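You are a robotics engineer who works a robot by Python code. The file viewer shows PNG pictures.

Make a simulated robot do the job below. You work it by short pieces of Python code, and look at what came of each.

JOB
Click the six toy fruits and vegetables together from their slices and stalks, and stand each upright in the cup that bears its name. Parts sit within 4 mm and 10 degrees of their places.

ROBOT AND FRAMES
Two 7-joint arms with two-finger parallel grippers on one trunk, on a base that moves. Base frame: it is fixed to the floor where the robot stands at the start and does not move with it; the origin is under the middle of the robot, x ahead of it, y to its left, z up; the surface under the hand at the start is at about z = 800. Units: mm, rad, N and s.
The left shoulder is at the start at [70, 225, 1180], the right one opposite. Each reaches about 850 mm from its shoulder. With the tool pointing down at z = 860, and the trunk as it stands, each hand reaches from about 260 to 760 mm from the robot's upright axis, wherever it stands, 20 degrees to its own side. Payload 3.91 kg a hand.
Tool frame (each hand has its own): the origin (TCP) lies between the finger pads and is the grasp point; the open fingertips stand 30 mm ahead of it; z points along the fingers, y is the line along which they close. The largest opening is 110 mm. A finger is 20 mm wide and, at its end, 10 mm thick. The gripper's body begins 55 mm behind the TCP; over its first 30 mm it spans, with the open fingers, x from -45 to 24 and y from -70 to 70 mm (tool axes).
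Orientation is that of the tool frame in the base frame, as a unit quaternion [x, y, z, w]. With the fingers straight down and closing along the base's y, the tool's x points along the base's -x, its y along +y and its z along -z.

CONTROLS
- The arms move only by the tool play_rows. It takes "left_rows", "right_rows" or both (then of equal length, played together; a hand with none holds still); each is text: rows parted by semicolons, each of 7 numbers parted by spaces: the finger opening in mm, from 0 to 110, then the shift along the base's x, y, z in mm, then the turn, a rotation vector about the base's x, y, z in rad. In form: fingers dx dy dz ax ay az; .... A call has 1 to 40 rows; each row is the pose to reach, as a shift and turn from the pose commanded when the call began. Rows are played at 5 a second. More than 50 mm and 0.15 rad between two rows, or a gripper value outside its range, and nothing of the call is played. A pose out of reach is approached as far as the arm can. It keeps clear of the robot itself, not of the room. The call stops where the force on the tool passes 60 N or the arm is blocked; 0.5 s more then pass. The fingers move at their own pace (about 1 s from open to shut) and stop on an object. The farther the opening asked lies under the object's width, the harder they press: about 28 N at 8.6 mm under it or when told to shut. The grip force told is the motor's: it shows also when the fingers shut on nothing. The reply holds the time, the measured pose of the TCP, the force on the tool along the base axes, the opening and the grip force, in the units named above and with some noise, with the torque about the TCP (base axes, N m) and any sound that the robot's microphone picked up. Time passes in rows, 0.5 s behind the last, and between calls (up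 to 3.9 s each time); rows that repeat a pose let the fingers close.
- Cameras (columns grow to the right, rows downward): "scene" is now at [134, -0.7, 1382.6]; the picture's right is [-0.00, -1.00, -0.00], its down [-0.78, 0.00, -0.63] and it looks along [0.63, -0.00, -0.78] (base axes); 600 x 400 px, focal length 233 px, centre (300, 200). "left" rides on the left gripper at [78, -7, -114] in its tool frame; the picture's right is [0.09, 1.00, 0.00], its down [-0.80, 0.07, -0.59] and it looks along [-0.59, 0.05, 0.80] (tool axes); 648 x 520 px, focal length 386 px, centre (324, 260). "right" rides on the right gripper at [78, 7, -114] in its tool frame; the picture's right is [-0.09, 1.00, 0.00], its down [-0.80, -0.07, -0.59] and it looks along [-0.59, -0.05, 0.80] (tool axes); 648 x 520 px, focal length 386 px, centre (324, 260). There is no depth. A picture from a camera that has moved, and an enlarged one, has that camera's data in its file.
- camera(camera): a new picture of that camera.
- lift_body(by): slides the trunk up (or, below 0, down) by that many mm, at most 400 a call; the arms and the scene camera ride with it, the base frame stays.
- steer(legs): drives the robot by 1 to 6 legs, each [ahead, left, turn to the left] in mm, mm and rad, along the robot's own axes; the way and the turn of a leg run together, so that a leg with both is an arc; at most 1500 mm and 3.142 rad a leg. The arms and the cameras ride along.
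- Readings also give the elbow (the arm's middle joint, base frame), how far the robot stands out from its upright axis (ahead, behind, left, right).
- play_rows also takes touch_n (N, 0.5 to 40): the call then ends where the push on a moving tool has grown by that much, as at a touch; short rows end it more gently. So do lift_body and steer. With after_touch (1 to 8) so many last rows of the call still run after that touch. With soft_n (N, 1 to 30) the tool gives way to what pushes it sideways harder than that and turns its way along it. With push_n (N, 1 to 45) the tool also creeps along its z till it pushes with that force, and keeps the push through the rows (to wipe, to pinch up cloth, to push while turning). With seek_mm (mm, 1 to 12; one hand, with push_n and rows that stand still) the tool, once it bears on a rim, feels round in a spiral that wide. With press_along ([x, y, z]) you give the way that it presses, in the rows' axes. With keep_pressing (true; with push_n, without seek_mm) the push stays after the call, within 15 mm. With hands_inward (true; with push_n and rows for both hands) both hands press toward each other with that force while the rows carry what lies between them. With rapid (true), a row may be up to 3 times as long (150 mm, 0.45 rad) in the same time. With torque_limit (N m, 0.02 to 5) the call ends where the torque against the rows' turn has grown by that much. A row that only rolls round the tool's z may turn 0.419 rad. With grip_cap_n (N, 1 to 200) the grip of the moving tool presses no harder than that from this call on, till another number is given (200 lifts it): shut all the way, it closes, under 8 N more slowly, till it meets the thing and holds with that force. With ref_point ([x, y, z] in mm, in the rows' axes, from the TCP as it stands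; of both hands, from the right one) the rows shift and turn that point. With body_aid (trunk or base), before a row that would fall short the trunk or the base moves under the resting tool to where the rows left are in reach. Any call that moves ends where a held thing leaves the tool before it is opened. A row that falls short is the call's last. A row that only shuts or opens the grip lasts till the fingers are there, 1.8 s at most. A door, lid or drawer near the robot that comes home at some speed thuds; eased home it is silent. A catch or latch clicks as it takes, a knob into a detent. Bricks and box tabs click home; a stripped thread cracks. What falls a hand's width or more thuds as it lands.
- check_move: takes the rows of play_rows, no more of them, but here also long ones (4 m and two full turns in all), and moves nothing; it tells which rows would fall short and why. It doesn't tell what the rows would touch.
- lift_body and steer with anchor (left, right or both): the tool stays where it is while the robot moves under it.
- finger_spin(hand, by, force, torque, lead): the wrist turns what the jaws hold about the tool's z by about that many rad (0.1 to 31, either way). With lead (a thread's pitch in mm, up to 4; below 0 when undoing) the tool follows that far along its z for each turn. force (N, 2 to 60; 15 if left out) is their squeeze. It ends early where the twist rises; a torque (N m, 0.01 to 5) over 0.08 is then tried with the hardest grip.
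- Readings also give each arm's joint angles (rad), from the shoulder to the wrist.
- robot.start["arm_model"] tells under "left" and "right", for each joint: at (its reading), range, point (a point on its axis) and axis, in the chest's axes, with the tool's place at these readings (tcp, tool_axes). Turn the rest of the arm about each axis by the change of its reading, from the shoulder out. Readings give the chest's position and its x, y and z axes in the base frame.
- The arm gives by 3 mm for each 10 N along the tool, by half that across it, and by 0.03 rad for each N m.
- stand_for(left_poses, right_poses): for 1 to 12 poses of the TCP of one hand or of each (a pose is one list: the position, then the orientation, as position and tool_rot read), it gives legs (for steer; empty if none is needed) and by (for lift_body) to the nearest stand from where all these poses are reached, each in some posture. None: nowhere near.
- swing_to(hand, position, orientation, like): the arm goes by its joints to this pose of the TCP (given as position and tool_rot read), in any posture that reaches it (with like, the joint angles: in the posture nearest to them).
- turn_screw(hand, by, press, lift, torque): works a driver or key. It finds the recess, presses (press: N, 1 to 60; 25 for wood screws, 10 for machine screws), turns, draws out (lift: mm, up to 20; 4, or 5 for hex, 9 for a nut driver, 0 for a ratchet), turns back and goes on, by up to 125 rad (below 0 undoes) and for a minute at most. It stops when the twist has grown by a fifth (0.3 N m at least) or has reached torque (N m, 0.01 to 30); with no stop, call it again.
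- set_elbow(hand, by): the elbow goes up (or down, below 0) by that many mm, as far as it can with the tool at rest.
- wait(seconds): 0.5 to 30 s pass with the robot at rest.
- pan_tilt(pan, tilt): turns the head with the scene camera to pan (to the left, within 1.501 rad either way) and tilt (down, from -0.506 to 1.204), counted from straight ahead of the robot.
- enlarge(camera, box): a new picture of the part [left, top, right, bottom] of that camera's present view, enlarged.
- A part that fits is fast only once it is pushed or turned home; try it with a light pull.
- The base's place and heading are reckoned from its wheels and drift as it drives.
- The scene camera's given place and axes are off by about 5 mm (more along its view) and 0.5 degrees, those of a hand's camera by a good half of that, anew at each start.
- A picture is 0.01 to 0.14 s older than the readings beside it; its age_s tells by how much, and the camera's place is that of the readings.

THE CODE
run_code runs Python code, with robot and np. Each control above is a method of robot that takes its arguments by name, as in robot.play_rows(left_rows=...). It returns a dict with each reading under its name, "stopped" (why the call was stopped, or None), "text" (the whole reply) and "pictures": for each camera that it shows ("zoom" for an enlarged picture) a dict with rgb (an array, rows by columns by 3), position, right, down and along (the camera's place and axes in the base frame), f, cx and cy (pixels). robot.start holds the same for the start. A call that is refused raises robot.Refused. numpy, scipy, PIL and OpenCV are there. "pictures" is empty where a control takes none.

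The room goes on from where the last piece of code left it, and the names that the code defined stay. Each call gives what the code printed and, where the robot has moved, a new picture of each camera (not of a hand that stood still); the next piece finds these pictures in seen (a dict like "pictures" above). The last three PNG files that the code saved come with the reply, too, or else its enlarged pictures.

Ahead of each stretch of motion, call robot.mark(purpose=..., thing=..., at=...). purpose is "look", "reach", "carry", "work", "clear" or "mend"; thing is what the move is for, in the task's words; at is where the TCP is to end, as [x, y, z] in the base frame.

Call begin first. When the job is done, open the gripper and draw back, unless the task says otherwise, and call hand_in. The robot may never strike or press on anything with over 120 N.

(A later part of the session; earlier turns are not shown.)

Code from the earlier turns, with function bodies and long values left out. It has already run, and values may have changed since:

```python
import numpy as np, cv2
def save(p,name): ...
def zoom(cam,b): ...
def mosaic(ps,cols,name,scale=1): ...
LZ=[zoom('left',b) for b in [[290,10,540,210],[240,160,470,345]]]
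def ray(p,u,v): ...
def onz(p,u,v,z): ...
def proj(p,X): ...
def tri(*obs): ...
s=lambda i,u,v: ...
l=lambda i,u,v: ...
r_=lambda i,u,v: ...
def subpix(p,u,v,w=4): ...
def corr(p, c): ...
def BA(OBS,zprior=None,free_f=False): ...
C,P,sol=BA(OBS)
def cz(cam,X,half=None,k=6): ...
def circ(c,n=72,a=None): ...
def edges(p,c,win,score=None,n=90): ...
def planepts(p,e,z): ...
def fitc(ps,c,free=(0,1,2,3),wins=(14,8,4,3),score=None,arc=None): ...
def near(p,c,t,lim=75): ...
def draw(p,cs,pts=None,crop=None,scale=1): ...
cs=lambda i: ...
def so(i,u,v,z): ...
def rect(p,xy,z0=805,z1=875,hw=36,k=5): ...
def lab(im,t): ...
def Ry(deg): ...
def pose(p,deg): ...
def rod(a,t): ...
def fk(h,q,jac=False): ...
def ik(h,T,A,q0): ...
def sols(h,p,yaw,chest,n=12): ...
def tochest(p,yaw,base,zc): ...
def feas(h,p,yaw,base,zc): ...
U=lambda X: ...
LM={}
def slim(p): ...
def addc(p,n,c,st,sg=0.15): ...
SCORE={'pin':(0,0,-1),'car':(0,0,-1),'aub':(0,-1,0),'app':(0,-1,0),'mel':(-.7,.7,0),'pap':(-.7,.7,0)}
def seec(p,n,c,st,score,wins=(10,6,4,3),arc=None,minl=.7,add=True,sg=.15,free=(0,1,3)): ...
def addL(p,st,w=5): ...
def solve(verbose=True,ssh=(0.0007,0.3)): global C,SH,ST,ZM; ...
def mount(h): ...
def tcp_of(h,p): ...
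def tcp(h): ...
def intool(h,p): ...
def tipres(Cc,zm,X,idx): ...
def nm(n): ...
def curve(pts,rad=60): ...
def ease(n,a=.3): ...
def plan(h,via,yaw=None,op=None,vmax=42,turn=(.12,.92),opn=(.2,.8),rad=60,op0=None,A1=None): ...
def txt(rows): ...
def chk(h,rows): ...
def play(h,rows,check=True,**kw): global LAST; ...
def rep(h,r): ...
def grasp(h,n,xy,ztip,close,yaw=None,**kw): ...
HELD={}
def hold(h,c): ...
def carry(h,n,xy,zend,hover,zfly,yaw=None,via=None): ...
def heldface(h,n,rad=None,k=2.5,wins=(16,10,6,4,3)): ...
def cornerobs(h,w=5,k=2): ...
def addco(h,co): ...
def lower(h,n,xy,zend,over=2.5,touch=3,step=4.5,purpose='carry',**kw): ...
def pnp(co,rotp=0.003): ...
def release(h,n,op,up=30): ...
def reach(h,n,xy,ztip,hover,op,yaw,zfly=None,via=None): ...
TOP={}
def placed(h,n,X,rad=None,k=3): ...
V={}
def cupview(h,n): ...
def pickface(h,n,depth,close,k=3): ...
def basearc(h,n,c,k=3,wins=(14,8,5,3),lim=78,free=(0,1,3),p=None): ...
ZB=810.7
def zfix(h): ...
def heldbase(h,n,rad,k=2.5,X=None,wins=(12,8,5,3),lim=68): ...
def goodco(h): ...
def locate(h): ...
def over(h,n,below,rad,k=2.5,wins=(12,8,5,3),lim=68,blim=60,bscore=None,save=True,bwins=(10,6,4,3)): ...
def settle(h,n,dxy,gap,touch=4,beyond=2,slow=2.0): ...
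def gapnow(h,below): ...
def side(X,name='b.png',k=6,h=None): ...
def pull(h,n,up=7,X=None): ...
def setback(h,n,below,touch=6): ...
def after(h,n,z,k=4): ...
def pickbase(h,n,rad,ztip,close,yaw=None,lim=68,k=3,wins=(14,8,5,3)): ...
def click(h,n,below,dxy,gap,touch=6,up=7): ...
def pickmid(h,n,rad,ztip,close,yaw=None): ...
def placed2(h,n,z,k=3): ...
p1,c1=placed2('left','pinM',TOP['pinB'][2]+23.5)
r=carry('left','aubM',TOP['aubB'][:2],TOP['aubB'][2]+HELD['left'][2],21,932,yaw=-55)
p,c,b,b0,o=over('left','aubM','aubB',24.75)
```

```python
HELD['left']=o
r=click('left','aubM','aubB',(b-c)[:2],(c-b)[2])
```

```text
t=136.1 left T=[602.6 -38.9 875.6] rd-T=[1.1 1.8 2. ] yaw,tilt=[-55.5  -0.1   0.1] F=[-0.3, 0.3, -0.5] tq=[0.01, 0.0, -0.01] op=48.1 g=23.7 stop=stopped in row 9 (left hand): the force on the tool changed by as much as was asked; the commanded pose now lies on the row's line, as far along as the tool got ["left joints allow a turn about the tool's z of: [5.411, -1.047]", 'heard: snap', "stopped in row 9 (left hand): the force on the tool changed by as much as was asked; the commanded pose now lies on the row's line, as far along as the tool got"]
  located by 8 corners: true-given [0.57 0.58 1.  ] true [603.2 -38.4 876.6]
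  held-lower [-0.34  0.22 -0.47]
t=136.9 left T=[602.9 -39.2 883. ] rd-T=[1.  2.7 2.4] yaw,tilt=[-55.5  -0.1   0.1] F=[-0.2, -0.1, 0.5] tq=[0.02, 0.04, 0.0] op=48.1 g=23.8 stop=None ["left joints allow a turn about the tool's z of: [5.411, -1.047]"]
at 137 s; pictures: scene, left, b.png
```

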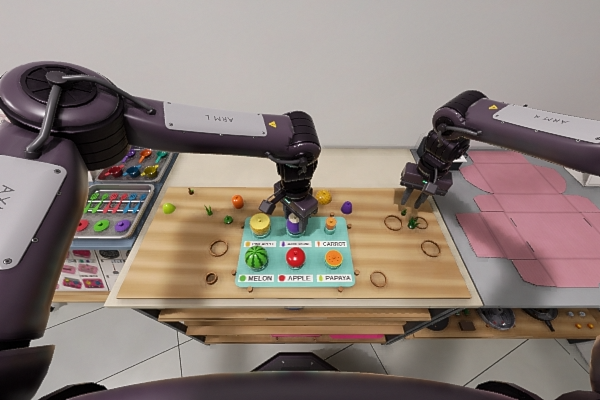

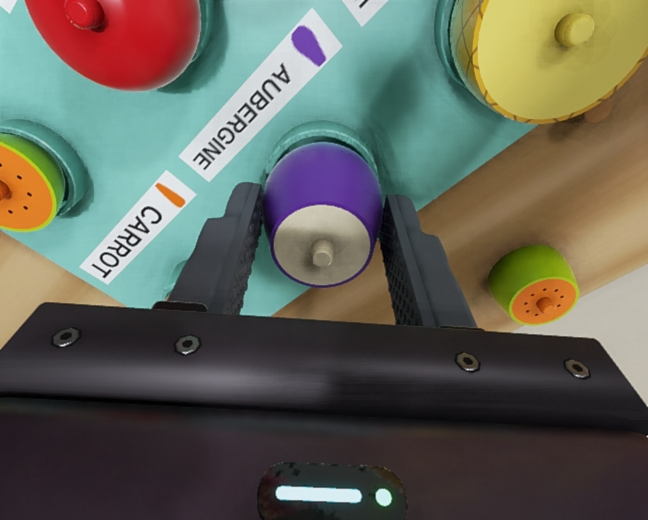

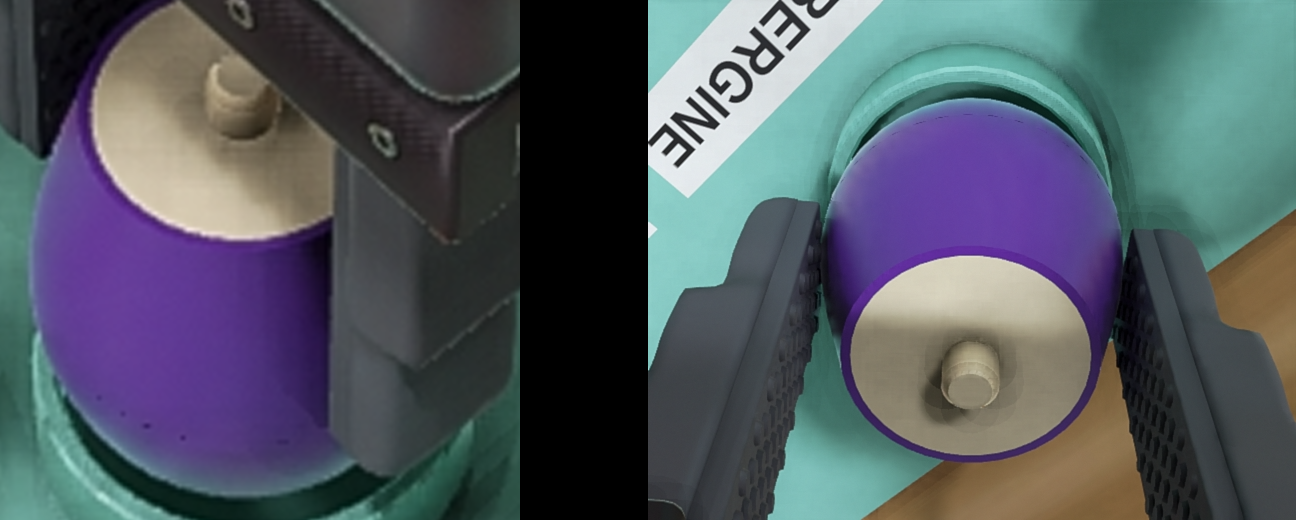

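```python
r=setback('left','aubM','aubB')
r=release('left','aubM',64,up=48)
p1,c1=placed2('left','aubM',TOP['aubB'][2]+29.5)
T,A=tcp('left');d=np.r_[LM['papM'][:2],843]-T;print(chk('left',[[60,*d,0,0,0]]))
r=reach('left','papM',LM['papM'][:2],813,44,61,-55)
print(r['left_joint angles'])
mosaic([draw(p1,[c1])],1,'a.png',.7)
```

```text
located by 8 corners: true-given [-0.25  0.92  0.86] true [602.6 -38.3 883.9]
  shift [ 0.29 -1.18] gap 6.8
t=138.3 left T=[603.7 -41.5 875.8] rd-T=[1.3 2.7 1.9] yaw,tilt=[-55.4  -0.    0.1] F=[-0.2, -0.2, -0.3] tq=[0.0, -0.02, -0.05] op=48.1 g=24.3 stop=stopped in row 5 (left hand): the force on the tool changed by as much as was asked; the commanded pose now lies on the row's line, as far along as the tool got ["left joints allow a turn about the tool's z of: [5.411, -1.047]", "stopped in row 5 (left hand): the force on the tool changed by as much as was asked; the commanded pose now lies on the row's line, as far along as the tool got"]
t=140.1 left T=[603.1 -41.5 923.8] rd-T=[0.  2.  0.6] yaw,tilt=[-55.5  -0.    0.2] F=[-0.2, -0.2, 0.9] tq=[0.01, 0.03, 0.02] op=64.0 g=0.0 stop=None ["left joints allow a turn about the tool's z of: [5.411, -0.873]"]
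  located by 9 corners: true-given [-0.37  1.78  0.23] true [602.7 -39.7 924. ]
  aubM left 1 [603.9 -39.8 873.3  16.9] [90] 1.0
  off cup [ 0.68 -0.46]
every row is in reach
t=142.3 left T=[740.5 -10.8 886.6] rd-T=[1.7 3.  1.8] yaw,tilt=[-55.   -0.1  -0.4] F=[-1.0, 0.6, 0.6] tq=[0.01, 0.02, 0.02] op=61.0 g=0.0 stop=None ["left joints allow a turn about the tool's z of: [4.887, -1.571]"]
  target [740.5 -12.1 887. ] 6
[1.737, -0.058, -2.213, 0.798, -1.182, 0.562, 1.667]
at 142 s; pictures: scene, left, a.png
```

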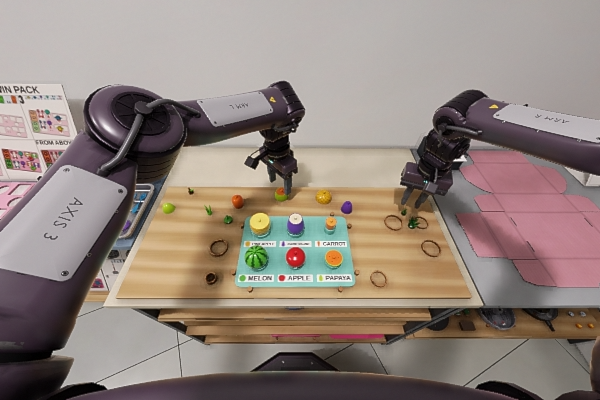

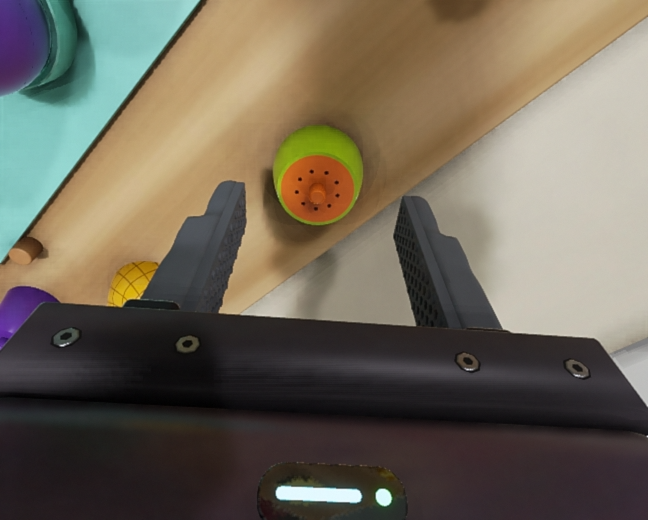

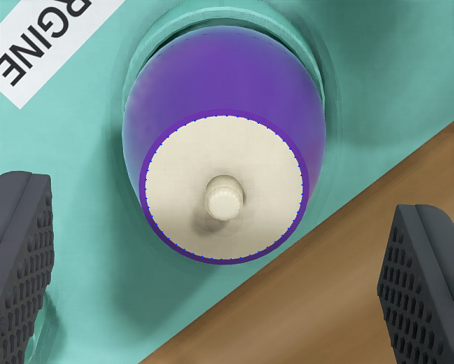

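```python
r=pickmid('left','papM',22.2,813,34.5)
assert 40<r['left_opening']<46
r=carry('left','papM',TOP['papB'][:2],TOP['papB'][2]+HELD['left'][2],21,938,yaw=-68)
p,c,b,b0,o=over('left','papM','papB',22.2)
```

```text
papM left 1 [740.2 -14.1 834.3  16.9] [90] 1.0
  z err by radius 0.61
t=144.1 left T=[740.3 -13.8 844.1] rd-T=[-0.3  1.3  0.8] yaw,tilt=[-54.5   0.    0.4] F=[-0.5, -0.5, 0.1] tq=[-0.01, -0.01, 0.04] op=43.3 g=26.5 stop=None ["left joints allow a turn about the tool's z of: [4.887, -1.92]"]
  target [740.2 -14.1 843. ]
  papM left 1 [739.9 -13.  834.8  16.8] [90] 1.0
  base papM [740.05 -12.86 811.27  22.2 ] [34] 0.97
  face in hand [0.78 0.15 9.22] base in hand [ 0.69  0.24 32.8 ]
t=147.6 left T=[ 493.8 -126.   895.6] rd-T=[ 1.4  1.2 -0.2] yaw,tilt=[-68.3   0.1  -0.2] F=[0.6, -0.4, -0.4] tq=[-0.02, 0.0, 0.01] op=43.3 g=26.3 stop=None ["left joints allow a turn about the tool's z of: [2.269, -0.873]"]
  target [ 494.2 -123.7  895.1] 13
  located by 8 corners: true-given [0.63 0.66 0.08] true [ 494.4 -125.3  895.7]
  base papM [ 494.18 -124.56  862.89   22.2 ] [34] 1.0
  papB left 1 [ 493.8 -123.1  841.3   20.9] [30] 1.0
  in hand [ 0.88  0.17 32.8 ] was [ 0.69  0.24 32.8 ] | lower vs predicted [-0.39 -0.18] | held-lower [ 0.38 -1.45 21.59]
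at 148 s; pictures: scene, left, c.png, a.png
```

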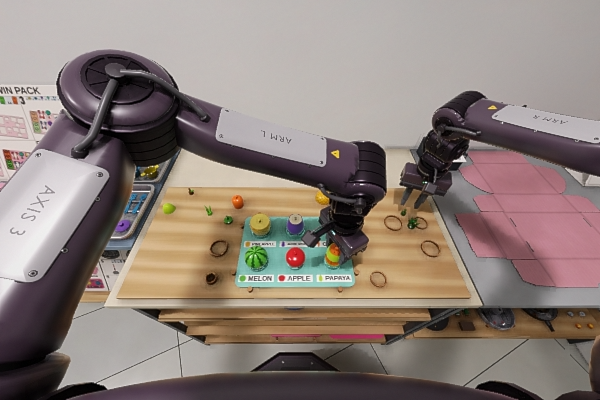

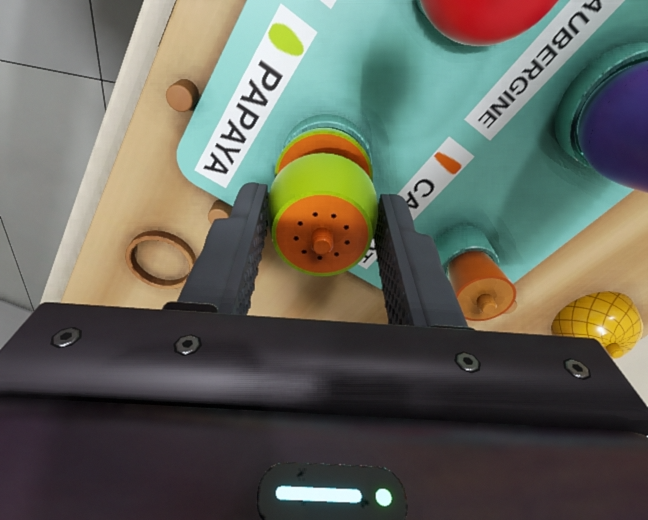

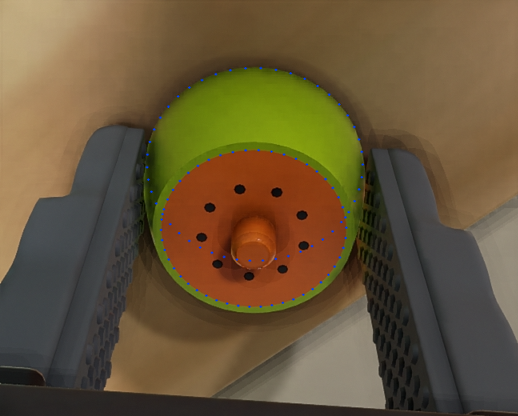

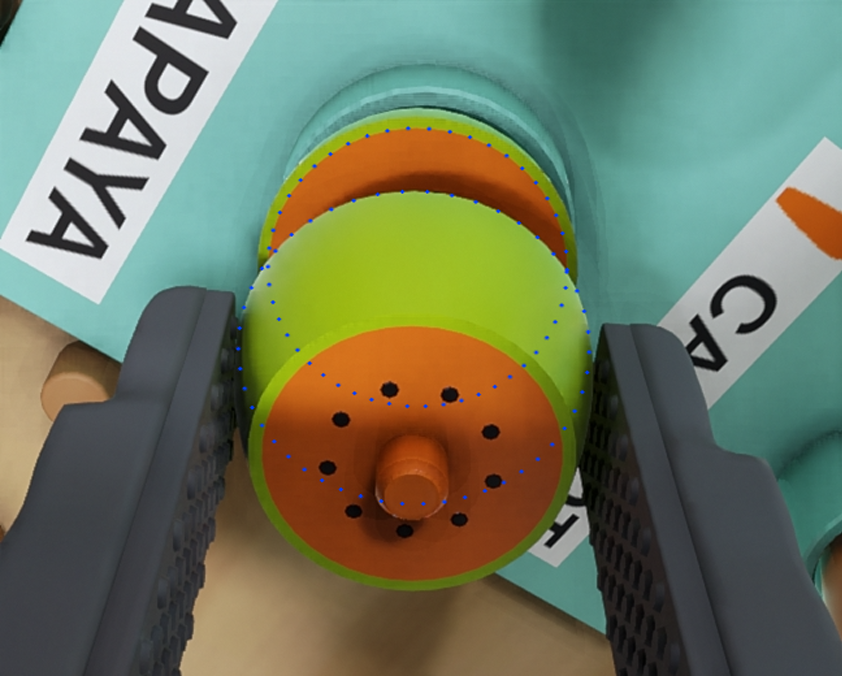

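```python
HELD['left']=o
r=click('left','papM','papB',(b-c)[:2],(c-b)[2])
```

```text
t=149.9 left T=[ 494.7 -122.5  876.1] rd-T=[0.2 0.7 0.4] yaw,tilt=[-68.4   0.2  -0.4] F=[0.1, -0.1, 0.3] tq=[-0.01, -0.04, -0.03] op=43.3 g=26.1 stop=stopped in row 9 (left hand): the force on the tool changed by as much as was asked; the commanded pose now lies on the row's line, as far along as the tool got ["left joints allow a turn about the tool's z of: [2.269, -0.873]", 'heard: snap', "stopped in row 9 (left hand): the force on the tool changed by as much as was asked; the commanded pose now lies on the row's line, as far along as the tool got"]
  located by 11 corners: true-given [-0.31  0.24 -0.66] true [ 494.4 -122.3  875.5]
  held-lower [-0.13  1.36  1.36]
t=150.6 left T=[ 493.7 -122.   882. ] rd-T=[1.6 0.1 0.2] yaw,tilt=[-68.3   0.   -0.4] F=[0.9, -0.5, 0.0] tq=[0.01, 0.0, 0.01] op=43.3 g=26.1 stop=None ["left joints allow a turn about the tool's z of: [2.443, -0.873]"]
at 151 s; pictures: scene, left, b.png
```

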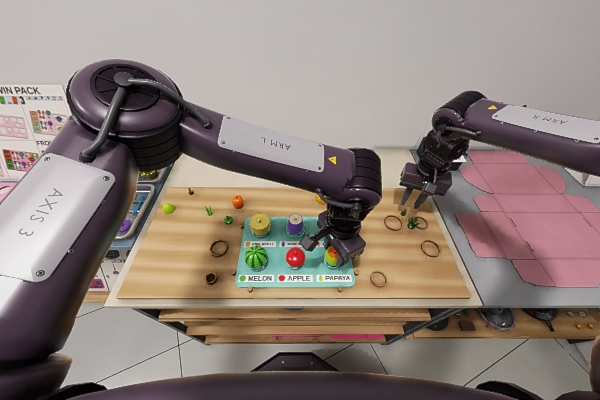

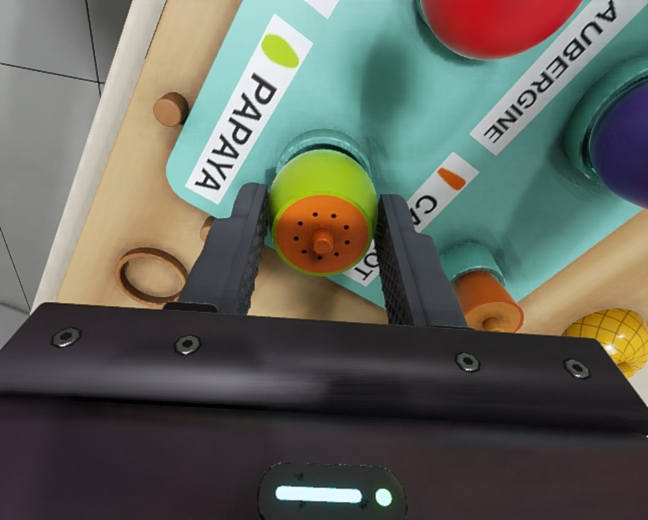

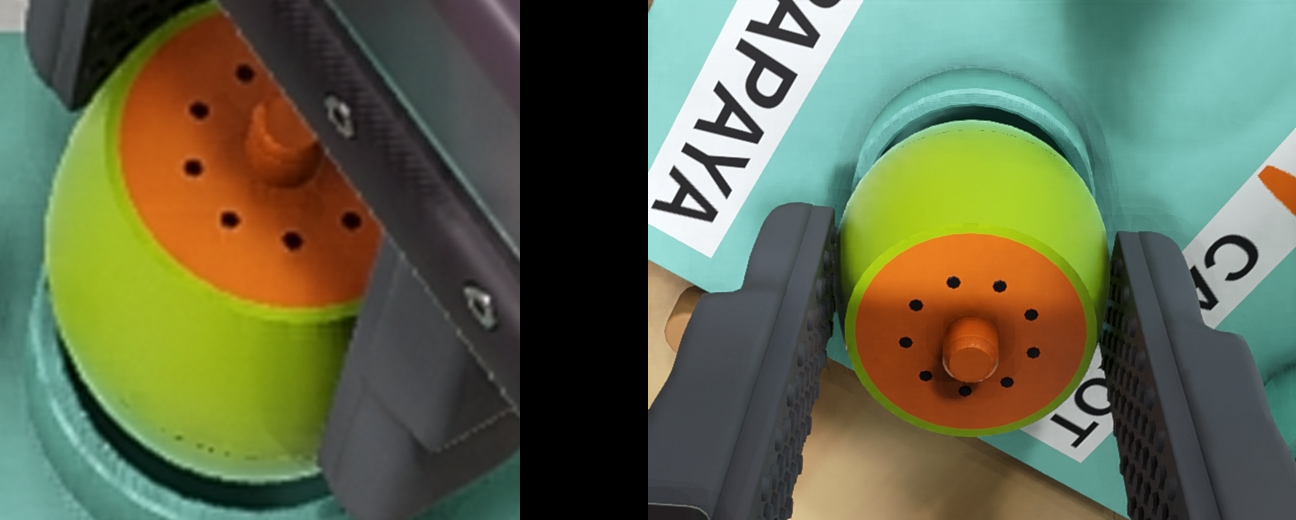

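```python
r=setback('left','papM','papB')
r=release('left','papM',60,up=44)
p1,c1=placed2('left','papM',TOP['papB'][2]+24)
ims=[draw(p1,[c1])]
for n,c0 in dict(papT=(733,338,ZB,18.2),carT=(722,125,ZB,15),carS=(702,213,ZB,7.4),aubS=(666,154,ZB,12.4),appS=(796,281,ZB,7.4)).items():
    sc=cz('scene',np.array(c0[:3]));_,LM[n]=basearc('scene',n,c0,p=sc,free=(0,1),wins=(10,6,4,3),lim=78);V[n+'s']=sc
    ims.append(draw(sc,[LM[n]],crop=(LM[n][:3]+[0,0,12],200),scale=4))
mosaic(ims,3,'a.png',.7)
```

```text
located by 10 corners: true-given [ 0.67 -0.37 -0.17] true [ 494.3 -122.4  881.8]
  shift [ 0.7  -1.38] gap 7.7
t=152.2 left T=[ 494.5 -124.   874.7] rd-T=[1.7 1.7 0.8] yaw,tilt=[-68.5   0.2  -0.3] F=[-0.1, -0.7, 0.1] tq=[0.02, 0.03, -0.01] op=43.3 g=25.6 stop=stopped in row 5 (left hand): the force on the tool changed by as much as was asked; the commanded pose now lies on the row's line, as far along as the tool got ["left joints allow a turn about the tool's z of: [2.269, -0.873]", "stopped in row 5 (left hand): the force on the tool changed by as much as was asked; the commanded pose now lies on the row's line, as far along as the tool got"]
t=154.0 left T=[ 495.2 -122.6  918. ] rd-T=[0.4 0.7 2.1] yaw,tilt=[-68.4   0.3  -0.3] F=[-0.3, 0.6, -0.2] tq=[0.02, -0.02, 0.0] op=60.1 g=0.0 stop=None ["left joints allow a turn about the tool's z of: [2.793, -0.873]"]
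  located by 8 corners: true-given [0.1  0.13 1.19] true [ 495.3 -122.4  919.2]
  papM left 1 [ 495.3 -123.5  865.3   16.9] [90] 1.0
  off cup [ 0.45 -0.35]
  base papT [734.2  338.11 810.7   18.2 ] [39] 1.0
  base carT [721.86 126.06 810.7   15.  ] [39] 0.92
  base carS [700.72 212.48 810.7    7.4 ] [39] 1.0
  base aubS [671.61 156.92 810.7   12.4 ] [39] 0.9
  base appS [792.96 280.25 810.7    7.4 ] [39] 0.95
at 154 s; pictures: scene, left, a.png
```

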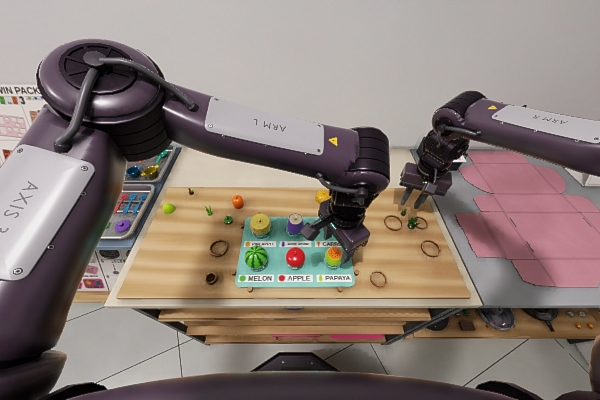

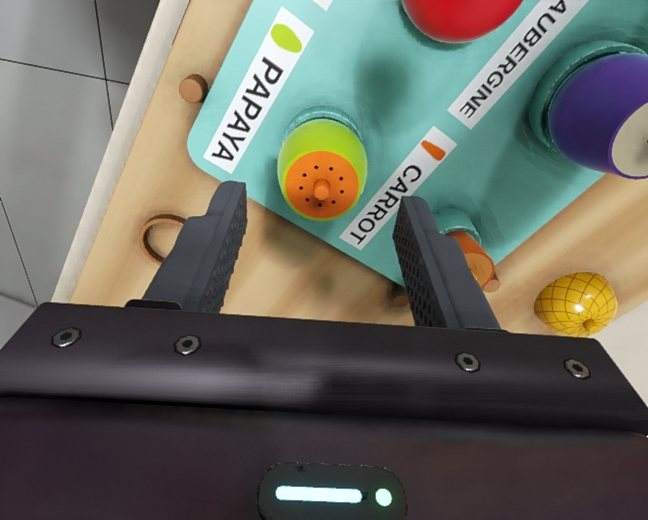

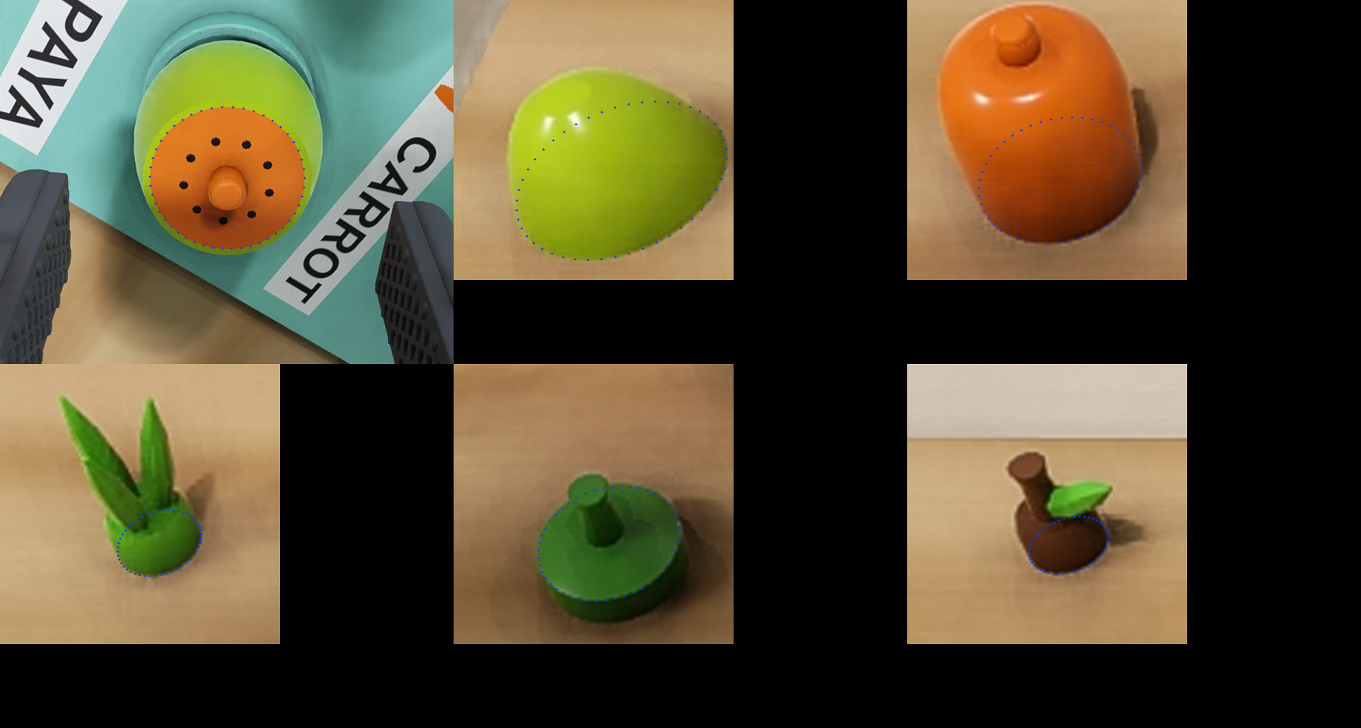

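```python
_,LM['aubS']=basearc('scene','aubS',(665.3,154.5,ZB,12.2),p=V['aubSs'],free=(0,1),wins=(4,3),lim=70)
r=reach('left','papT',LM['papT'][:2],812.5,44,52,-55,zfly=936)
p,c=basearc('left','papT',LM['papT'],k=4)
V['appS1']=cz('left',LM['appS'][:3]+[0,0,10],k=6)
mosaic([draw(p,[c]),V['appS1']],2,'a.png',.8)
```

```text
base aubS [666.18 154.91 810.7   12.2 ] [30] 0.9
t=159.1 left T=[731.7 338.7 887.3] rd-T=[2.  0.6 1.5] yaw,tilt=[-54.9   0.    0.1] F=[0.5, -0.3, -0.7] tq=[-0.03, 0.0, 0.0] op=52.2 g=0.1 stop=None ["left joints allow a turn about the tool's z of: [4.189, -1.92]"]
  target [734.2 338.1 886.5] 20
  base papT [733.56 338.57 810.7   18.32] [39] 1.0
at 159 s; pictures: scene, left, a.png
```

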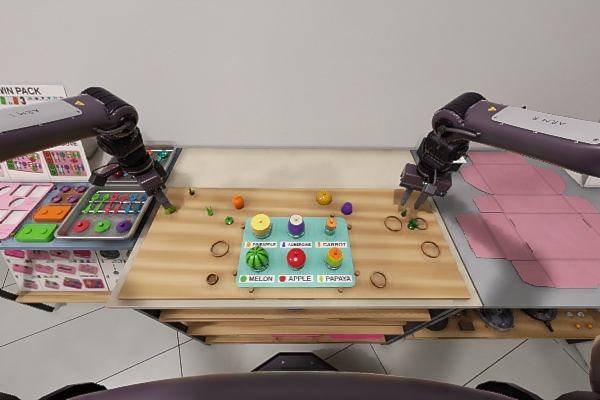

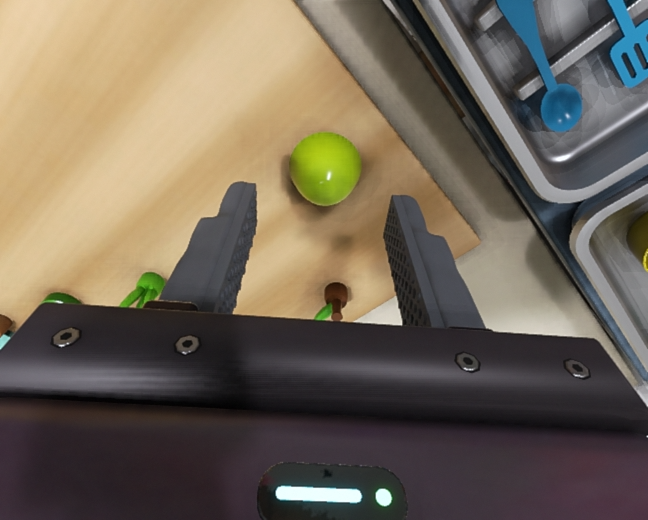

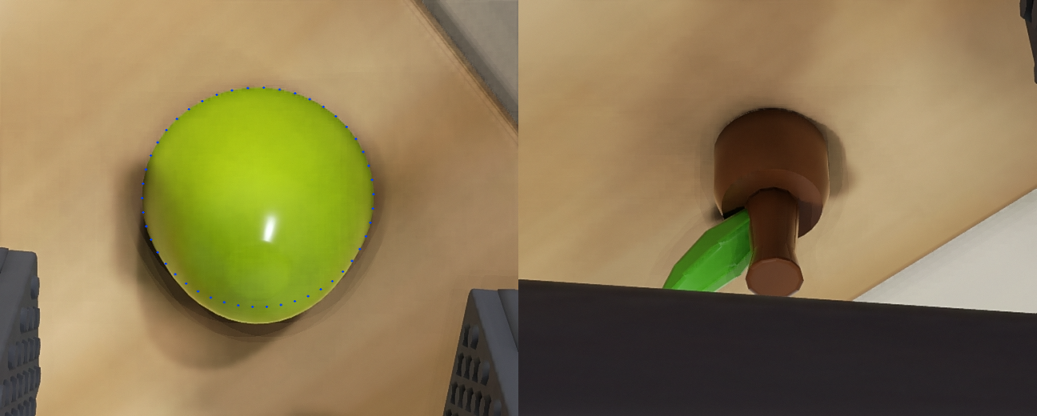

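```python
r=pickbase('left','papT',18.25,812.3,27.5,k=4)
assert 32<r['left_opening']<37
r=carry('left','papT',TOP['papM'][:2],TOP['papM'][2]+HELD['left'][2],20,940,yaw=-68)
p,c,b,b0,o=over('left','papT','papM',18.25,k=3)
```

```text
located by 0 corners: true-given [0. 0. 0.] true [731.7 338.7 887.3]
  base papT [733.5  338.63 810.7   18.25] [39] 1.0
t=160.9 left T=[734.6 337.6 840.5] rd-T=[2.  1.6 2.4] yaw,tilt=[-54.9  -0.5   0. ] F=[0.1, 0.8, -0.1] tq=[0.05, -0.01, -0.01] op=35.4 g=22.4 stop=None ["left joints allow a turn about the tool's z of: [4.363, -2.094]"]
  target [733.5 338.6 842.3]
  located by 0 corners: true-given [0. 0. 0.] true [734.6 337.6 840.5]
  base papT [734.31 338.74 810.7   18.25] [34] 1.0
  base papT [734.49 338.53 809.99  18.25] [34] 1.0
  held [ 1.22  0.18 29.76] z free [ 0.94  0.21 30.47]
t=166.2 left T=[ 496.4 -125.2  916.1] rd-T=[1.  1.5 1.2] yaw,tilt=[-67.9   0.6   0.2] F=[-0.2, 0.0, -0.3] tq=[-0.03, 0.01, -0.01] op=35.3 g=27.6 stop=None ["left joints allow a turn about the tool's z of: [2.443, -0.873]"]
  target [ 495.6 -124.7  915.1] 21
  located by 8 corners: true-given [0.38 0.2  0.66] true [ 496.8 -125.   916.8]
  base papT [ 496.22 -123.63  887.04   18.25] [34] 0.94
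  papM left 1 [ 495.3 -123.4  865.3   16.9] [30] 1.0
  in hand [ 1.25  0.24 29.76] was [ 1.22  0.18 29.76] | lower vs predicted [-0.03  0.1 ] | held-lower [ 0.94 -0.26 21.74]
at 166 s; pictures: scene, left, c.png, a.png
```

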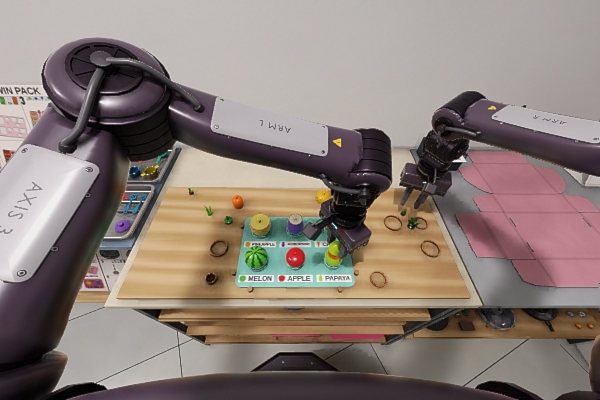

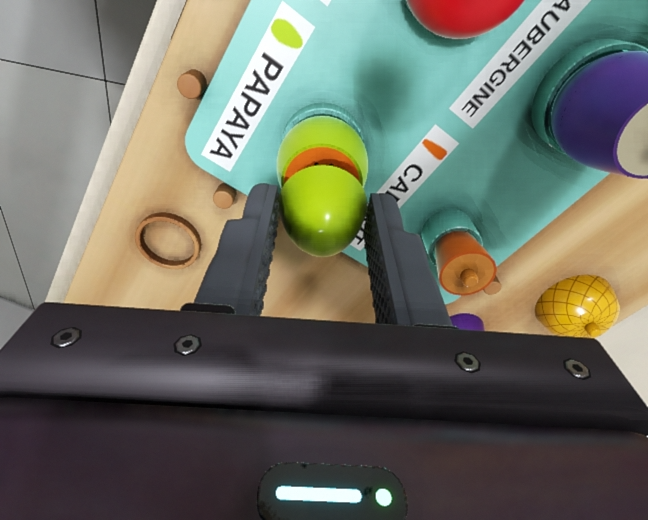

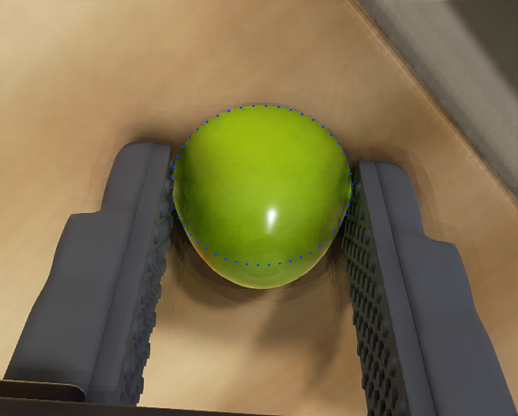

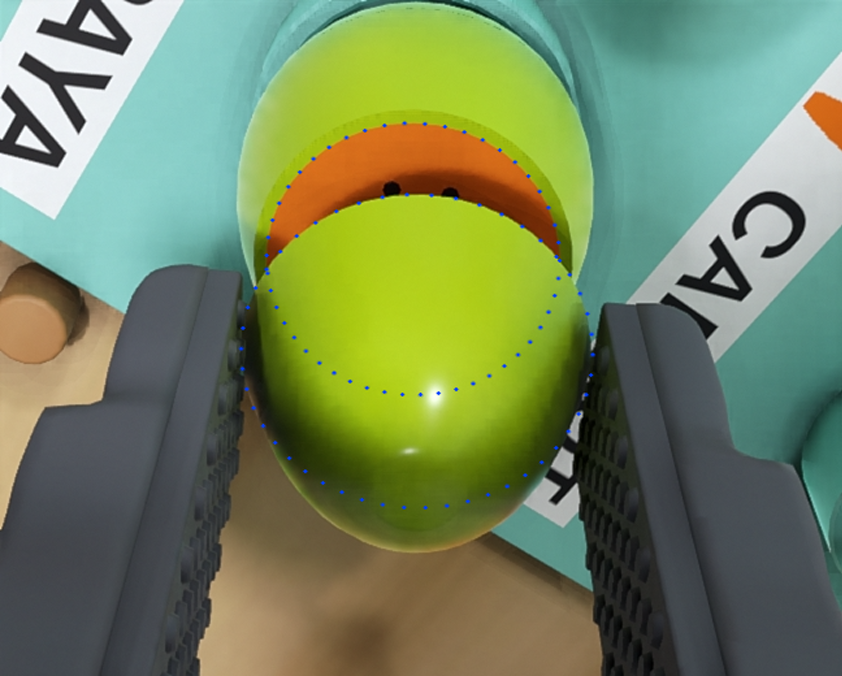

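```python
HELD['left']=np.array([.9,.22,30.6])
r=click('left','papT','papM',np.array([-1.05,.55]),20.9)
```

```text
t=168.4 left T=[ 494.8 -124.6  897.1] rd-T=[-0.2  1.7  1.3] yaw,tilt=[-67.8   0.5   0.1] F=[-0.6, 0.1, 0.1] tq=[0.03, 0.01, 0.0] op=35.3 g=27.1 stop=stopped in row 9 (left hand): the force on the tool changed by as much as was asked; the commanded pose now lies on the row's line, as far along as the tool got ["left joints allow a turn about the tool's z of: [2.443, -0.873]", 'heard: snap', "stopped in row 9 (left hand): the force on the tool changed by as much as was asked; the commanded pose now lies on the row's line, as far along as the tool got"]
  located by 10 corners: true-given [-0.25  0.75  0.2 ] true [ 494.6 -123.8  897.3]
  held-lower [-1.12  0.64  1.44]
t=169.1 left T=[ 493.7 -124.3  904.1] rd-T=[1.6 2.  1.3] yaw,tilt=[-67.9   0.5   0.1] F=[-0.4, -0.7, 0.2] tq=[0.02, 0.02, 0.01] op=35.3 g=27.2 stop=None ["left joints allow a turn about the tool's z of: [2.443, -0.873]"]
at 169 s; pictures: scene, left, b.png
```

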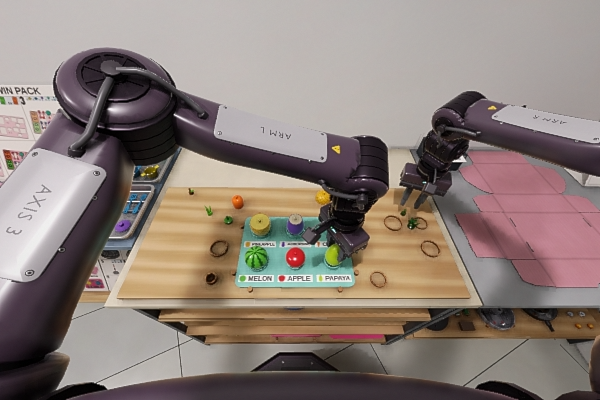

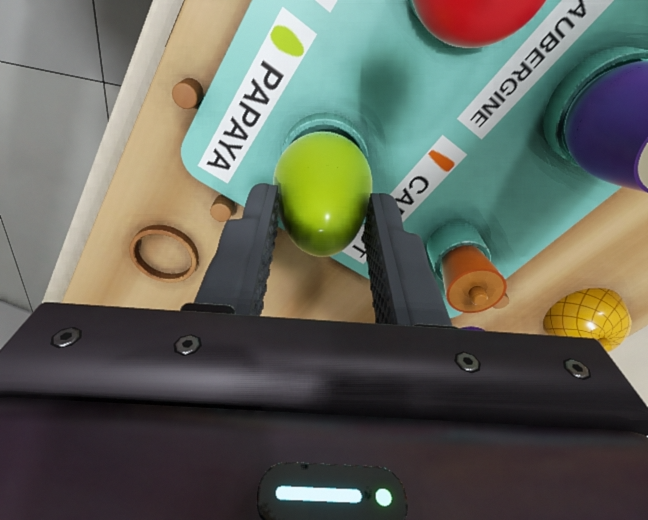

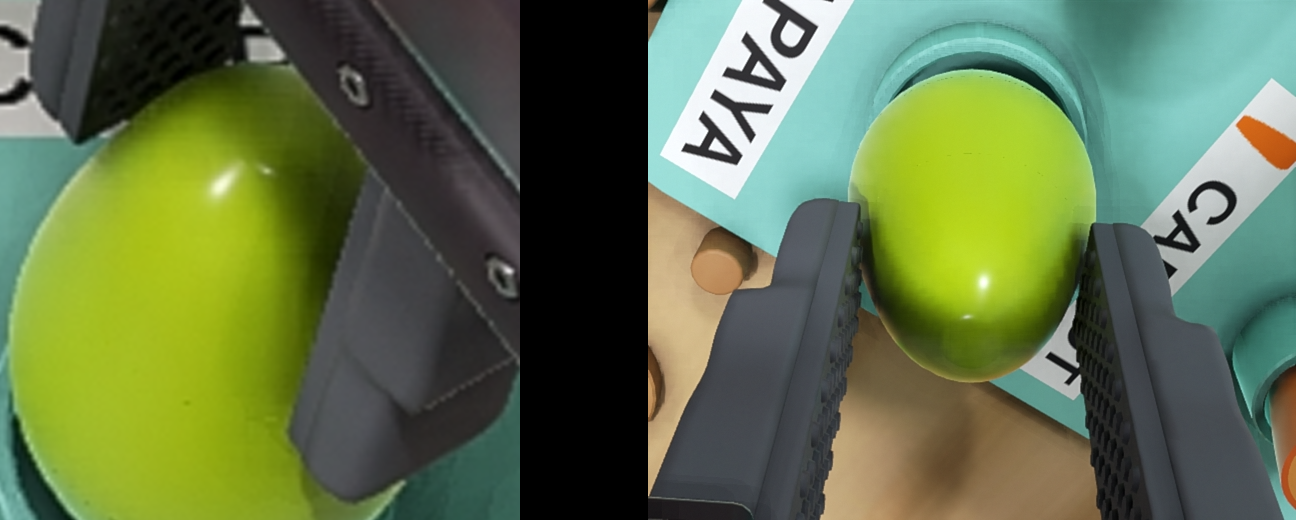

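```python
r=setback('left','papT','papM')
r=release('left','papT',52,up=42)
p1=after('left','papT',865,k=3)
r=reach('left','carT',LM['carT'][:2],816,55,49,-55,zfly=938)
p,c=basearc('left','carT',LM['carT'],k=4,lim=70)
mosaic([p1,draw(p,[c])],2,'a.png',.8)
```

```text
located by 8 corners: true-given [1.09 0.42 0.3 ] true [ 494.8 -123.9  904.4]
  shift [ 0.43 -0.22] gap 8.5
t=170.7 left T=[ 496.1 -124.2  897.1] rd-T=[-0.2  1.9  0.2] yaw,tilt=[-67.8   0.6   0.1] F=[1.9, -0.4, -0.4] tq=[-0.01, -0.03, -0.02] op=35.3 g=27.8 stop=stopped in row 5 (left hand): the force on the tool changed by as much as was asked; the commanded pose now lies on the row's line, as far along as the tool got ["left joints allow a turn about the tool's z of: [2.443, -0.873]", "stopped in row 5 (left hand): the force on the tool changed by as much as was asked; the commanded pose now lies on the row's line, as far along as the tool got"]
t=172.3 left T=[ 494.5 -124.6  937.1] rd-T=[1.1 0.4 0.2] yaw,tilt=[-67.9   0.5   0.1] F=[-0.1, 0.1, -0.7] tq=[0.0, -0.01, 0.0] op=52.4 g=0.1 stop=None ["left joints allow a turn about the tool's z of: [2.793, -0.873]"]
  located by 8 corners: true-given [0.94 0.5  0.17] true [ 495.4 -124.1  937.3]
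t=175.2 left T=[724.6 125.  901.2] rd-T=[0.2 2.2 0.8] yaw,tilt=[-55.3  -0.1  -0.1] F=[1.2, 0.3, 0.9] tq=[0.0, 0.02, -0.01] op=49.2 g=0.0 stop=None ["left joints allow a turn about the tool's z of: [4.712, -1.571]"]
  target [721.9 126.1 901. ] 13
  base carT [723.37 123.53 810.7   15.09] [34] 0.94
at 175 s; pictures: scene, left, a.png
```

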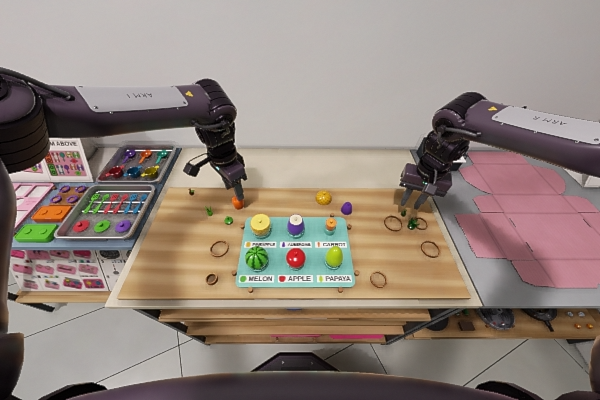

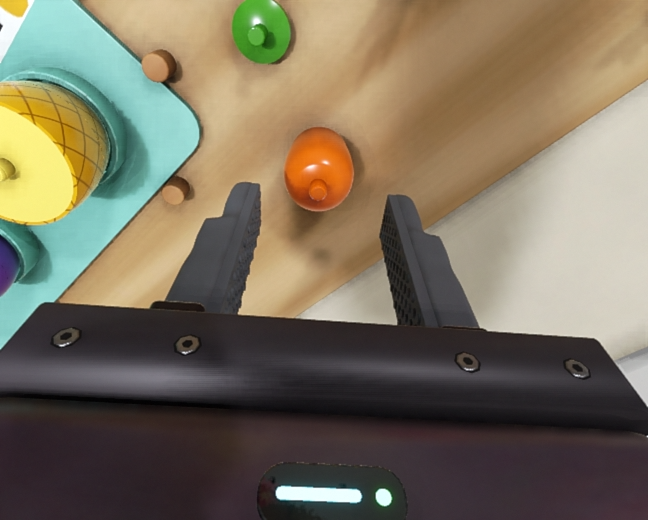

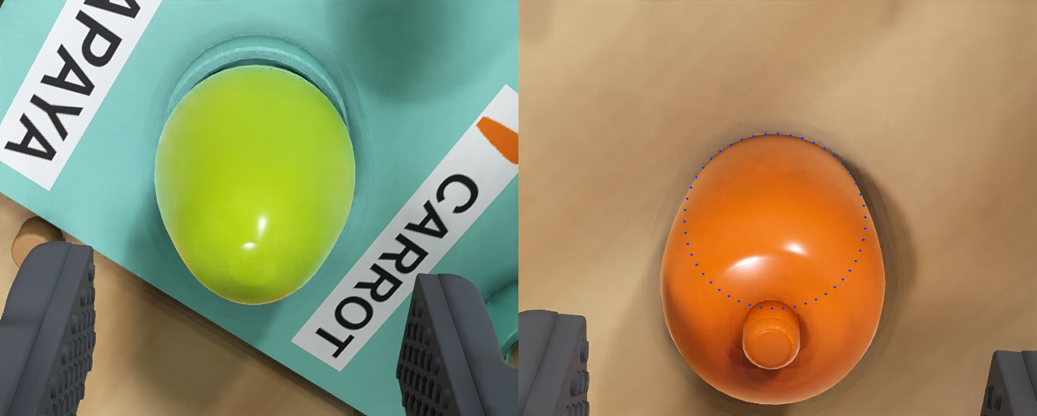

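```python
V['aubS1']=cz('left',LM['aubS'][:3]+[0,0,10],k=6)
r=pickbase('left','carT',15.05,816,23,k=4,lim=62)
assert 29<r['left_opening']<35
r=carry('left','carT',TOP['carB'][:2],TOP['carB'][2]+HELD['left'][2],20,945,yaw=-60)
p,c,b,b0,o=over('left','carT','carB',15.05,k=3,lim=62)
```

```text
located by 0 corners: true-given [0. 0. 0.] true [724.6 125.  901.2]
  base carT [723.54 126.05 810.7   15.05] [21] 0.95
t=177.3 left T=[721.6 127.3 845.9] rd-T=[-0.2  1.1  1.1] yaw,tilt=[-55.2   0.1   0.1] F=[-0.1, -0.3, 0.6] tq=[-0.01, 0.0, -0.02] op=31.8 g=24.0 stop=None ["left joints allow a turn about the tool's z of: [4.887, -1.571]"]
  target [723.5 126.  846. ]
  located by 0 corners: true-given [0. 0. 0.] true [721.6 127.3 845.9]
  base carT [722.63 126.08 810.7   15.05] [29] 1.0
  base carT [722.99 125.63 809.34  15.05] [29] 1.0
  held [-1.66  0.14 35.2 ] z free [-2.24  0.18 36.56]
t=180.4 left T=[ 588.  -134.8  917.5] rd-T=[0.5 0.7 1. ] yaw,tilt=[-60.1  -0.1  -0.1] F=[0.6, 0.2, -0.1] tq=[0.01, -0.01, 0.01] op=32.0 g=24.6 stop=None ["left joints allow a turn about the tool's z of: [2.094, -1.047]"]
  target [ 588.8 -134.6  916.9] 14
  located by 5 corners: true-given [0.35 0.4  1.06] true [ 588.4 -134.4  918.6]
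  base carT [ 589.4  -135.79  883.39   15.05] [31] 1.0
  carB left 1 [ 589.6 -135.9  861.7   13.7] [30] 1.0
  in hand [-1.59  0.14 35.2 ] was [-1.66  0.14 35.2 ] | lower vs predicted [-0.16  0.05] | held-lower [-0.21  0.1  21.69]
at 180 s; pictures: scene, left, c.png, a.png
```

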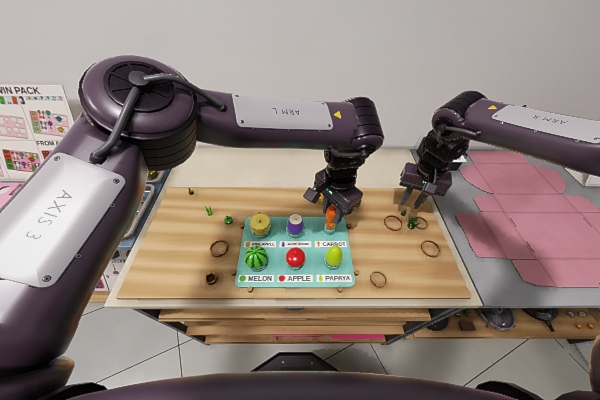

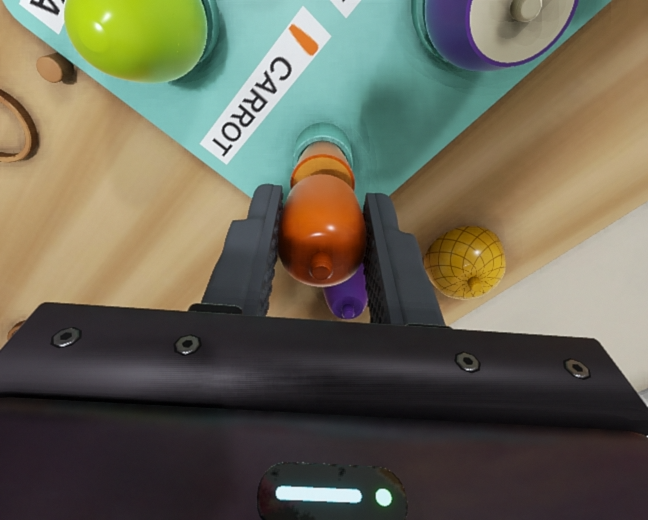

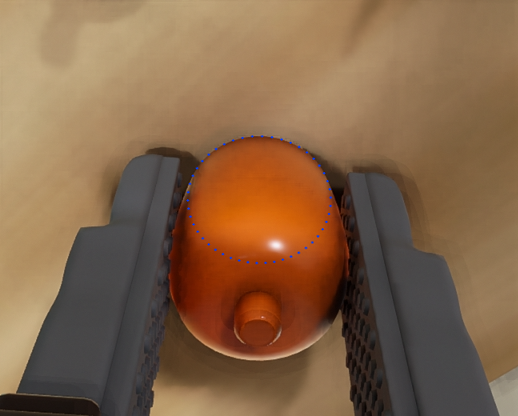

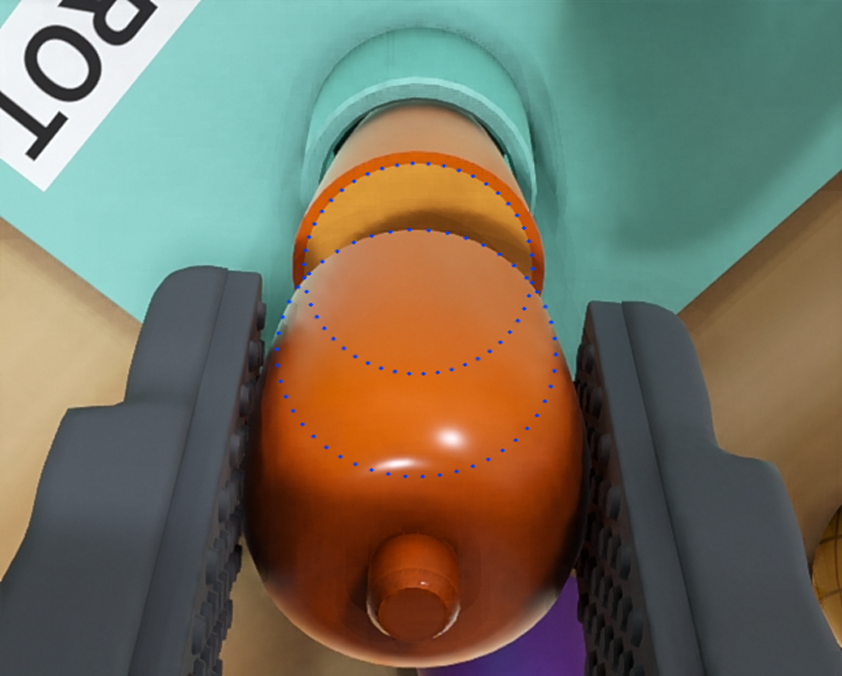

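```python
HELD['left']=np.array([-1.85,.15,35.8])
r=click('left','carT','carB',np.array([.1,.1]),21.1)
```

```text
t=182.7 left T=[ 588.  -135.2  897.4] rd-T=[3.  0.9 1.4] yaw,tilt=[-60.1  -0.1  -0.1] F=[-0.1, -0.3, 0.2] tq=[0.02, 0.0, -0.01] op=32.0 g=24.2 stop=stopped in row 9 (left hand): the force on the tool changed by as much as was asked; the commanded pose now lies on the row's line, as far along as the tool got ["left joints allow a turn about the tool's z of: [2.094, -1.047]", 'heard: snap', "stopped in row 9 (left hand): the force on the tool changed by as much as was asked; the commanded pose now lies on the row's line, as far along as the tool got"]
  located by 4 corners: true-given [1.17 0.64 0.58] true [ 589.2 -134.6  898. ]
  held-lower [ 0.56 -0.26  0.49]
t=183.4 left T=[ 589.7 -133.4  905.1] rd-T=[-0.3  0.4 -0. ] yaw,tilt=[-60.1  -0.1  -0.1] F=[0.4, 0.4, -0.8] tq=[-0.05, -0.01, -0.02] op=32.0 g=24.1 stop=None ["left joints allow a turn about the tool's z of: [2.094, -1.047]"]
at 183 s; pictures: scene, left, b.png
```

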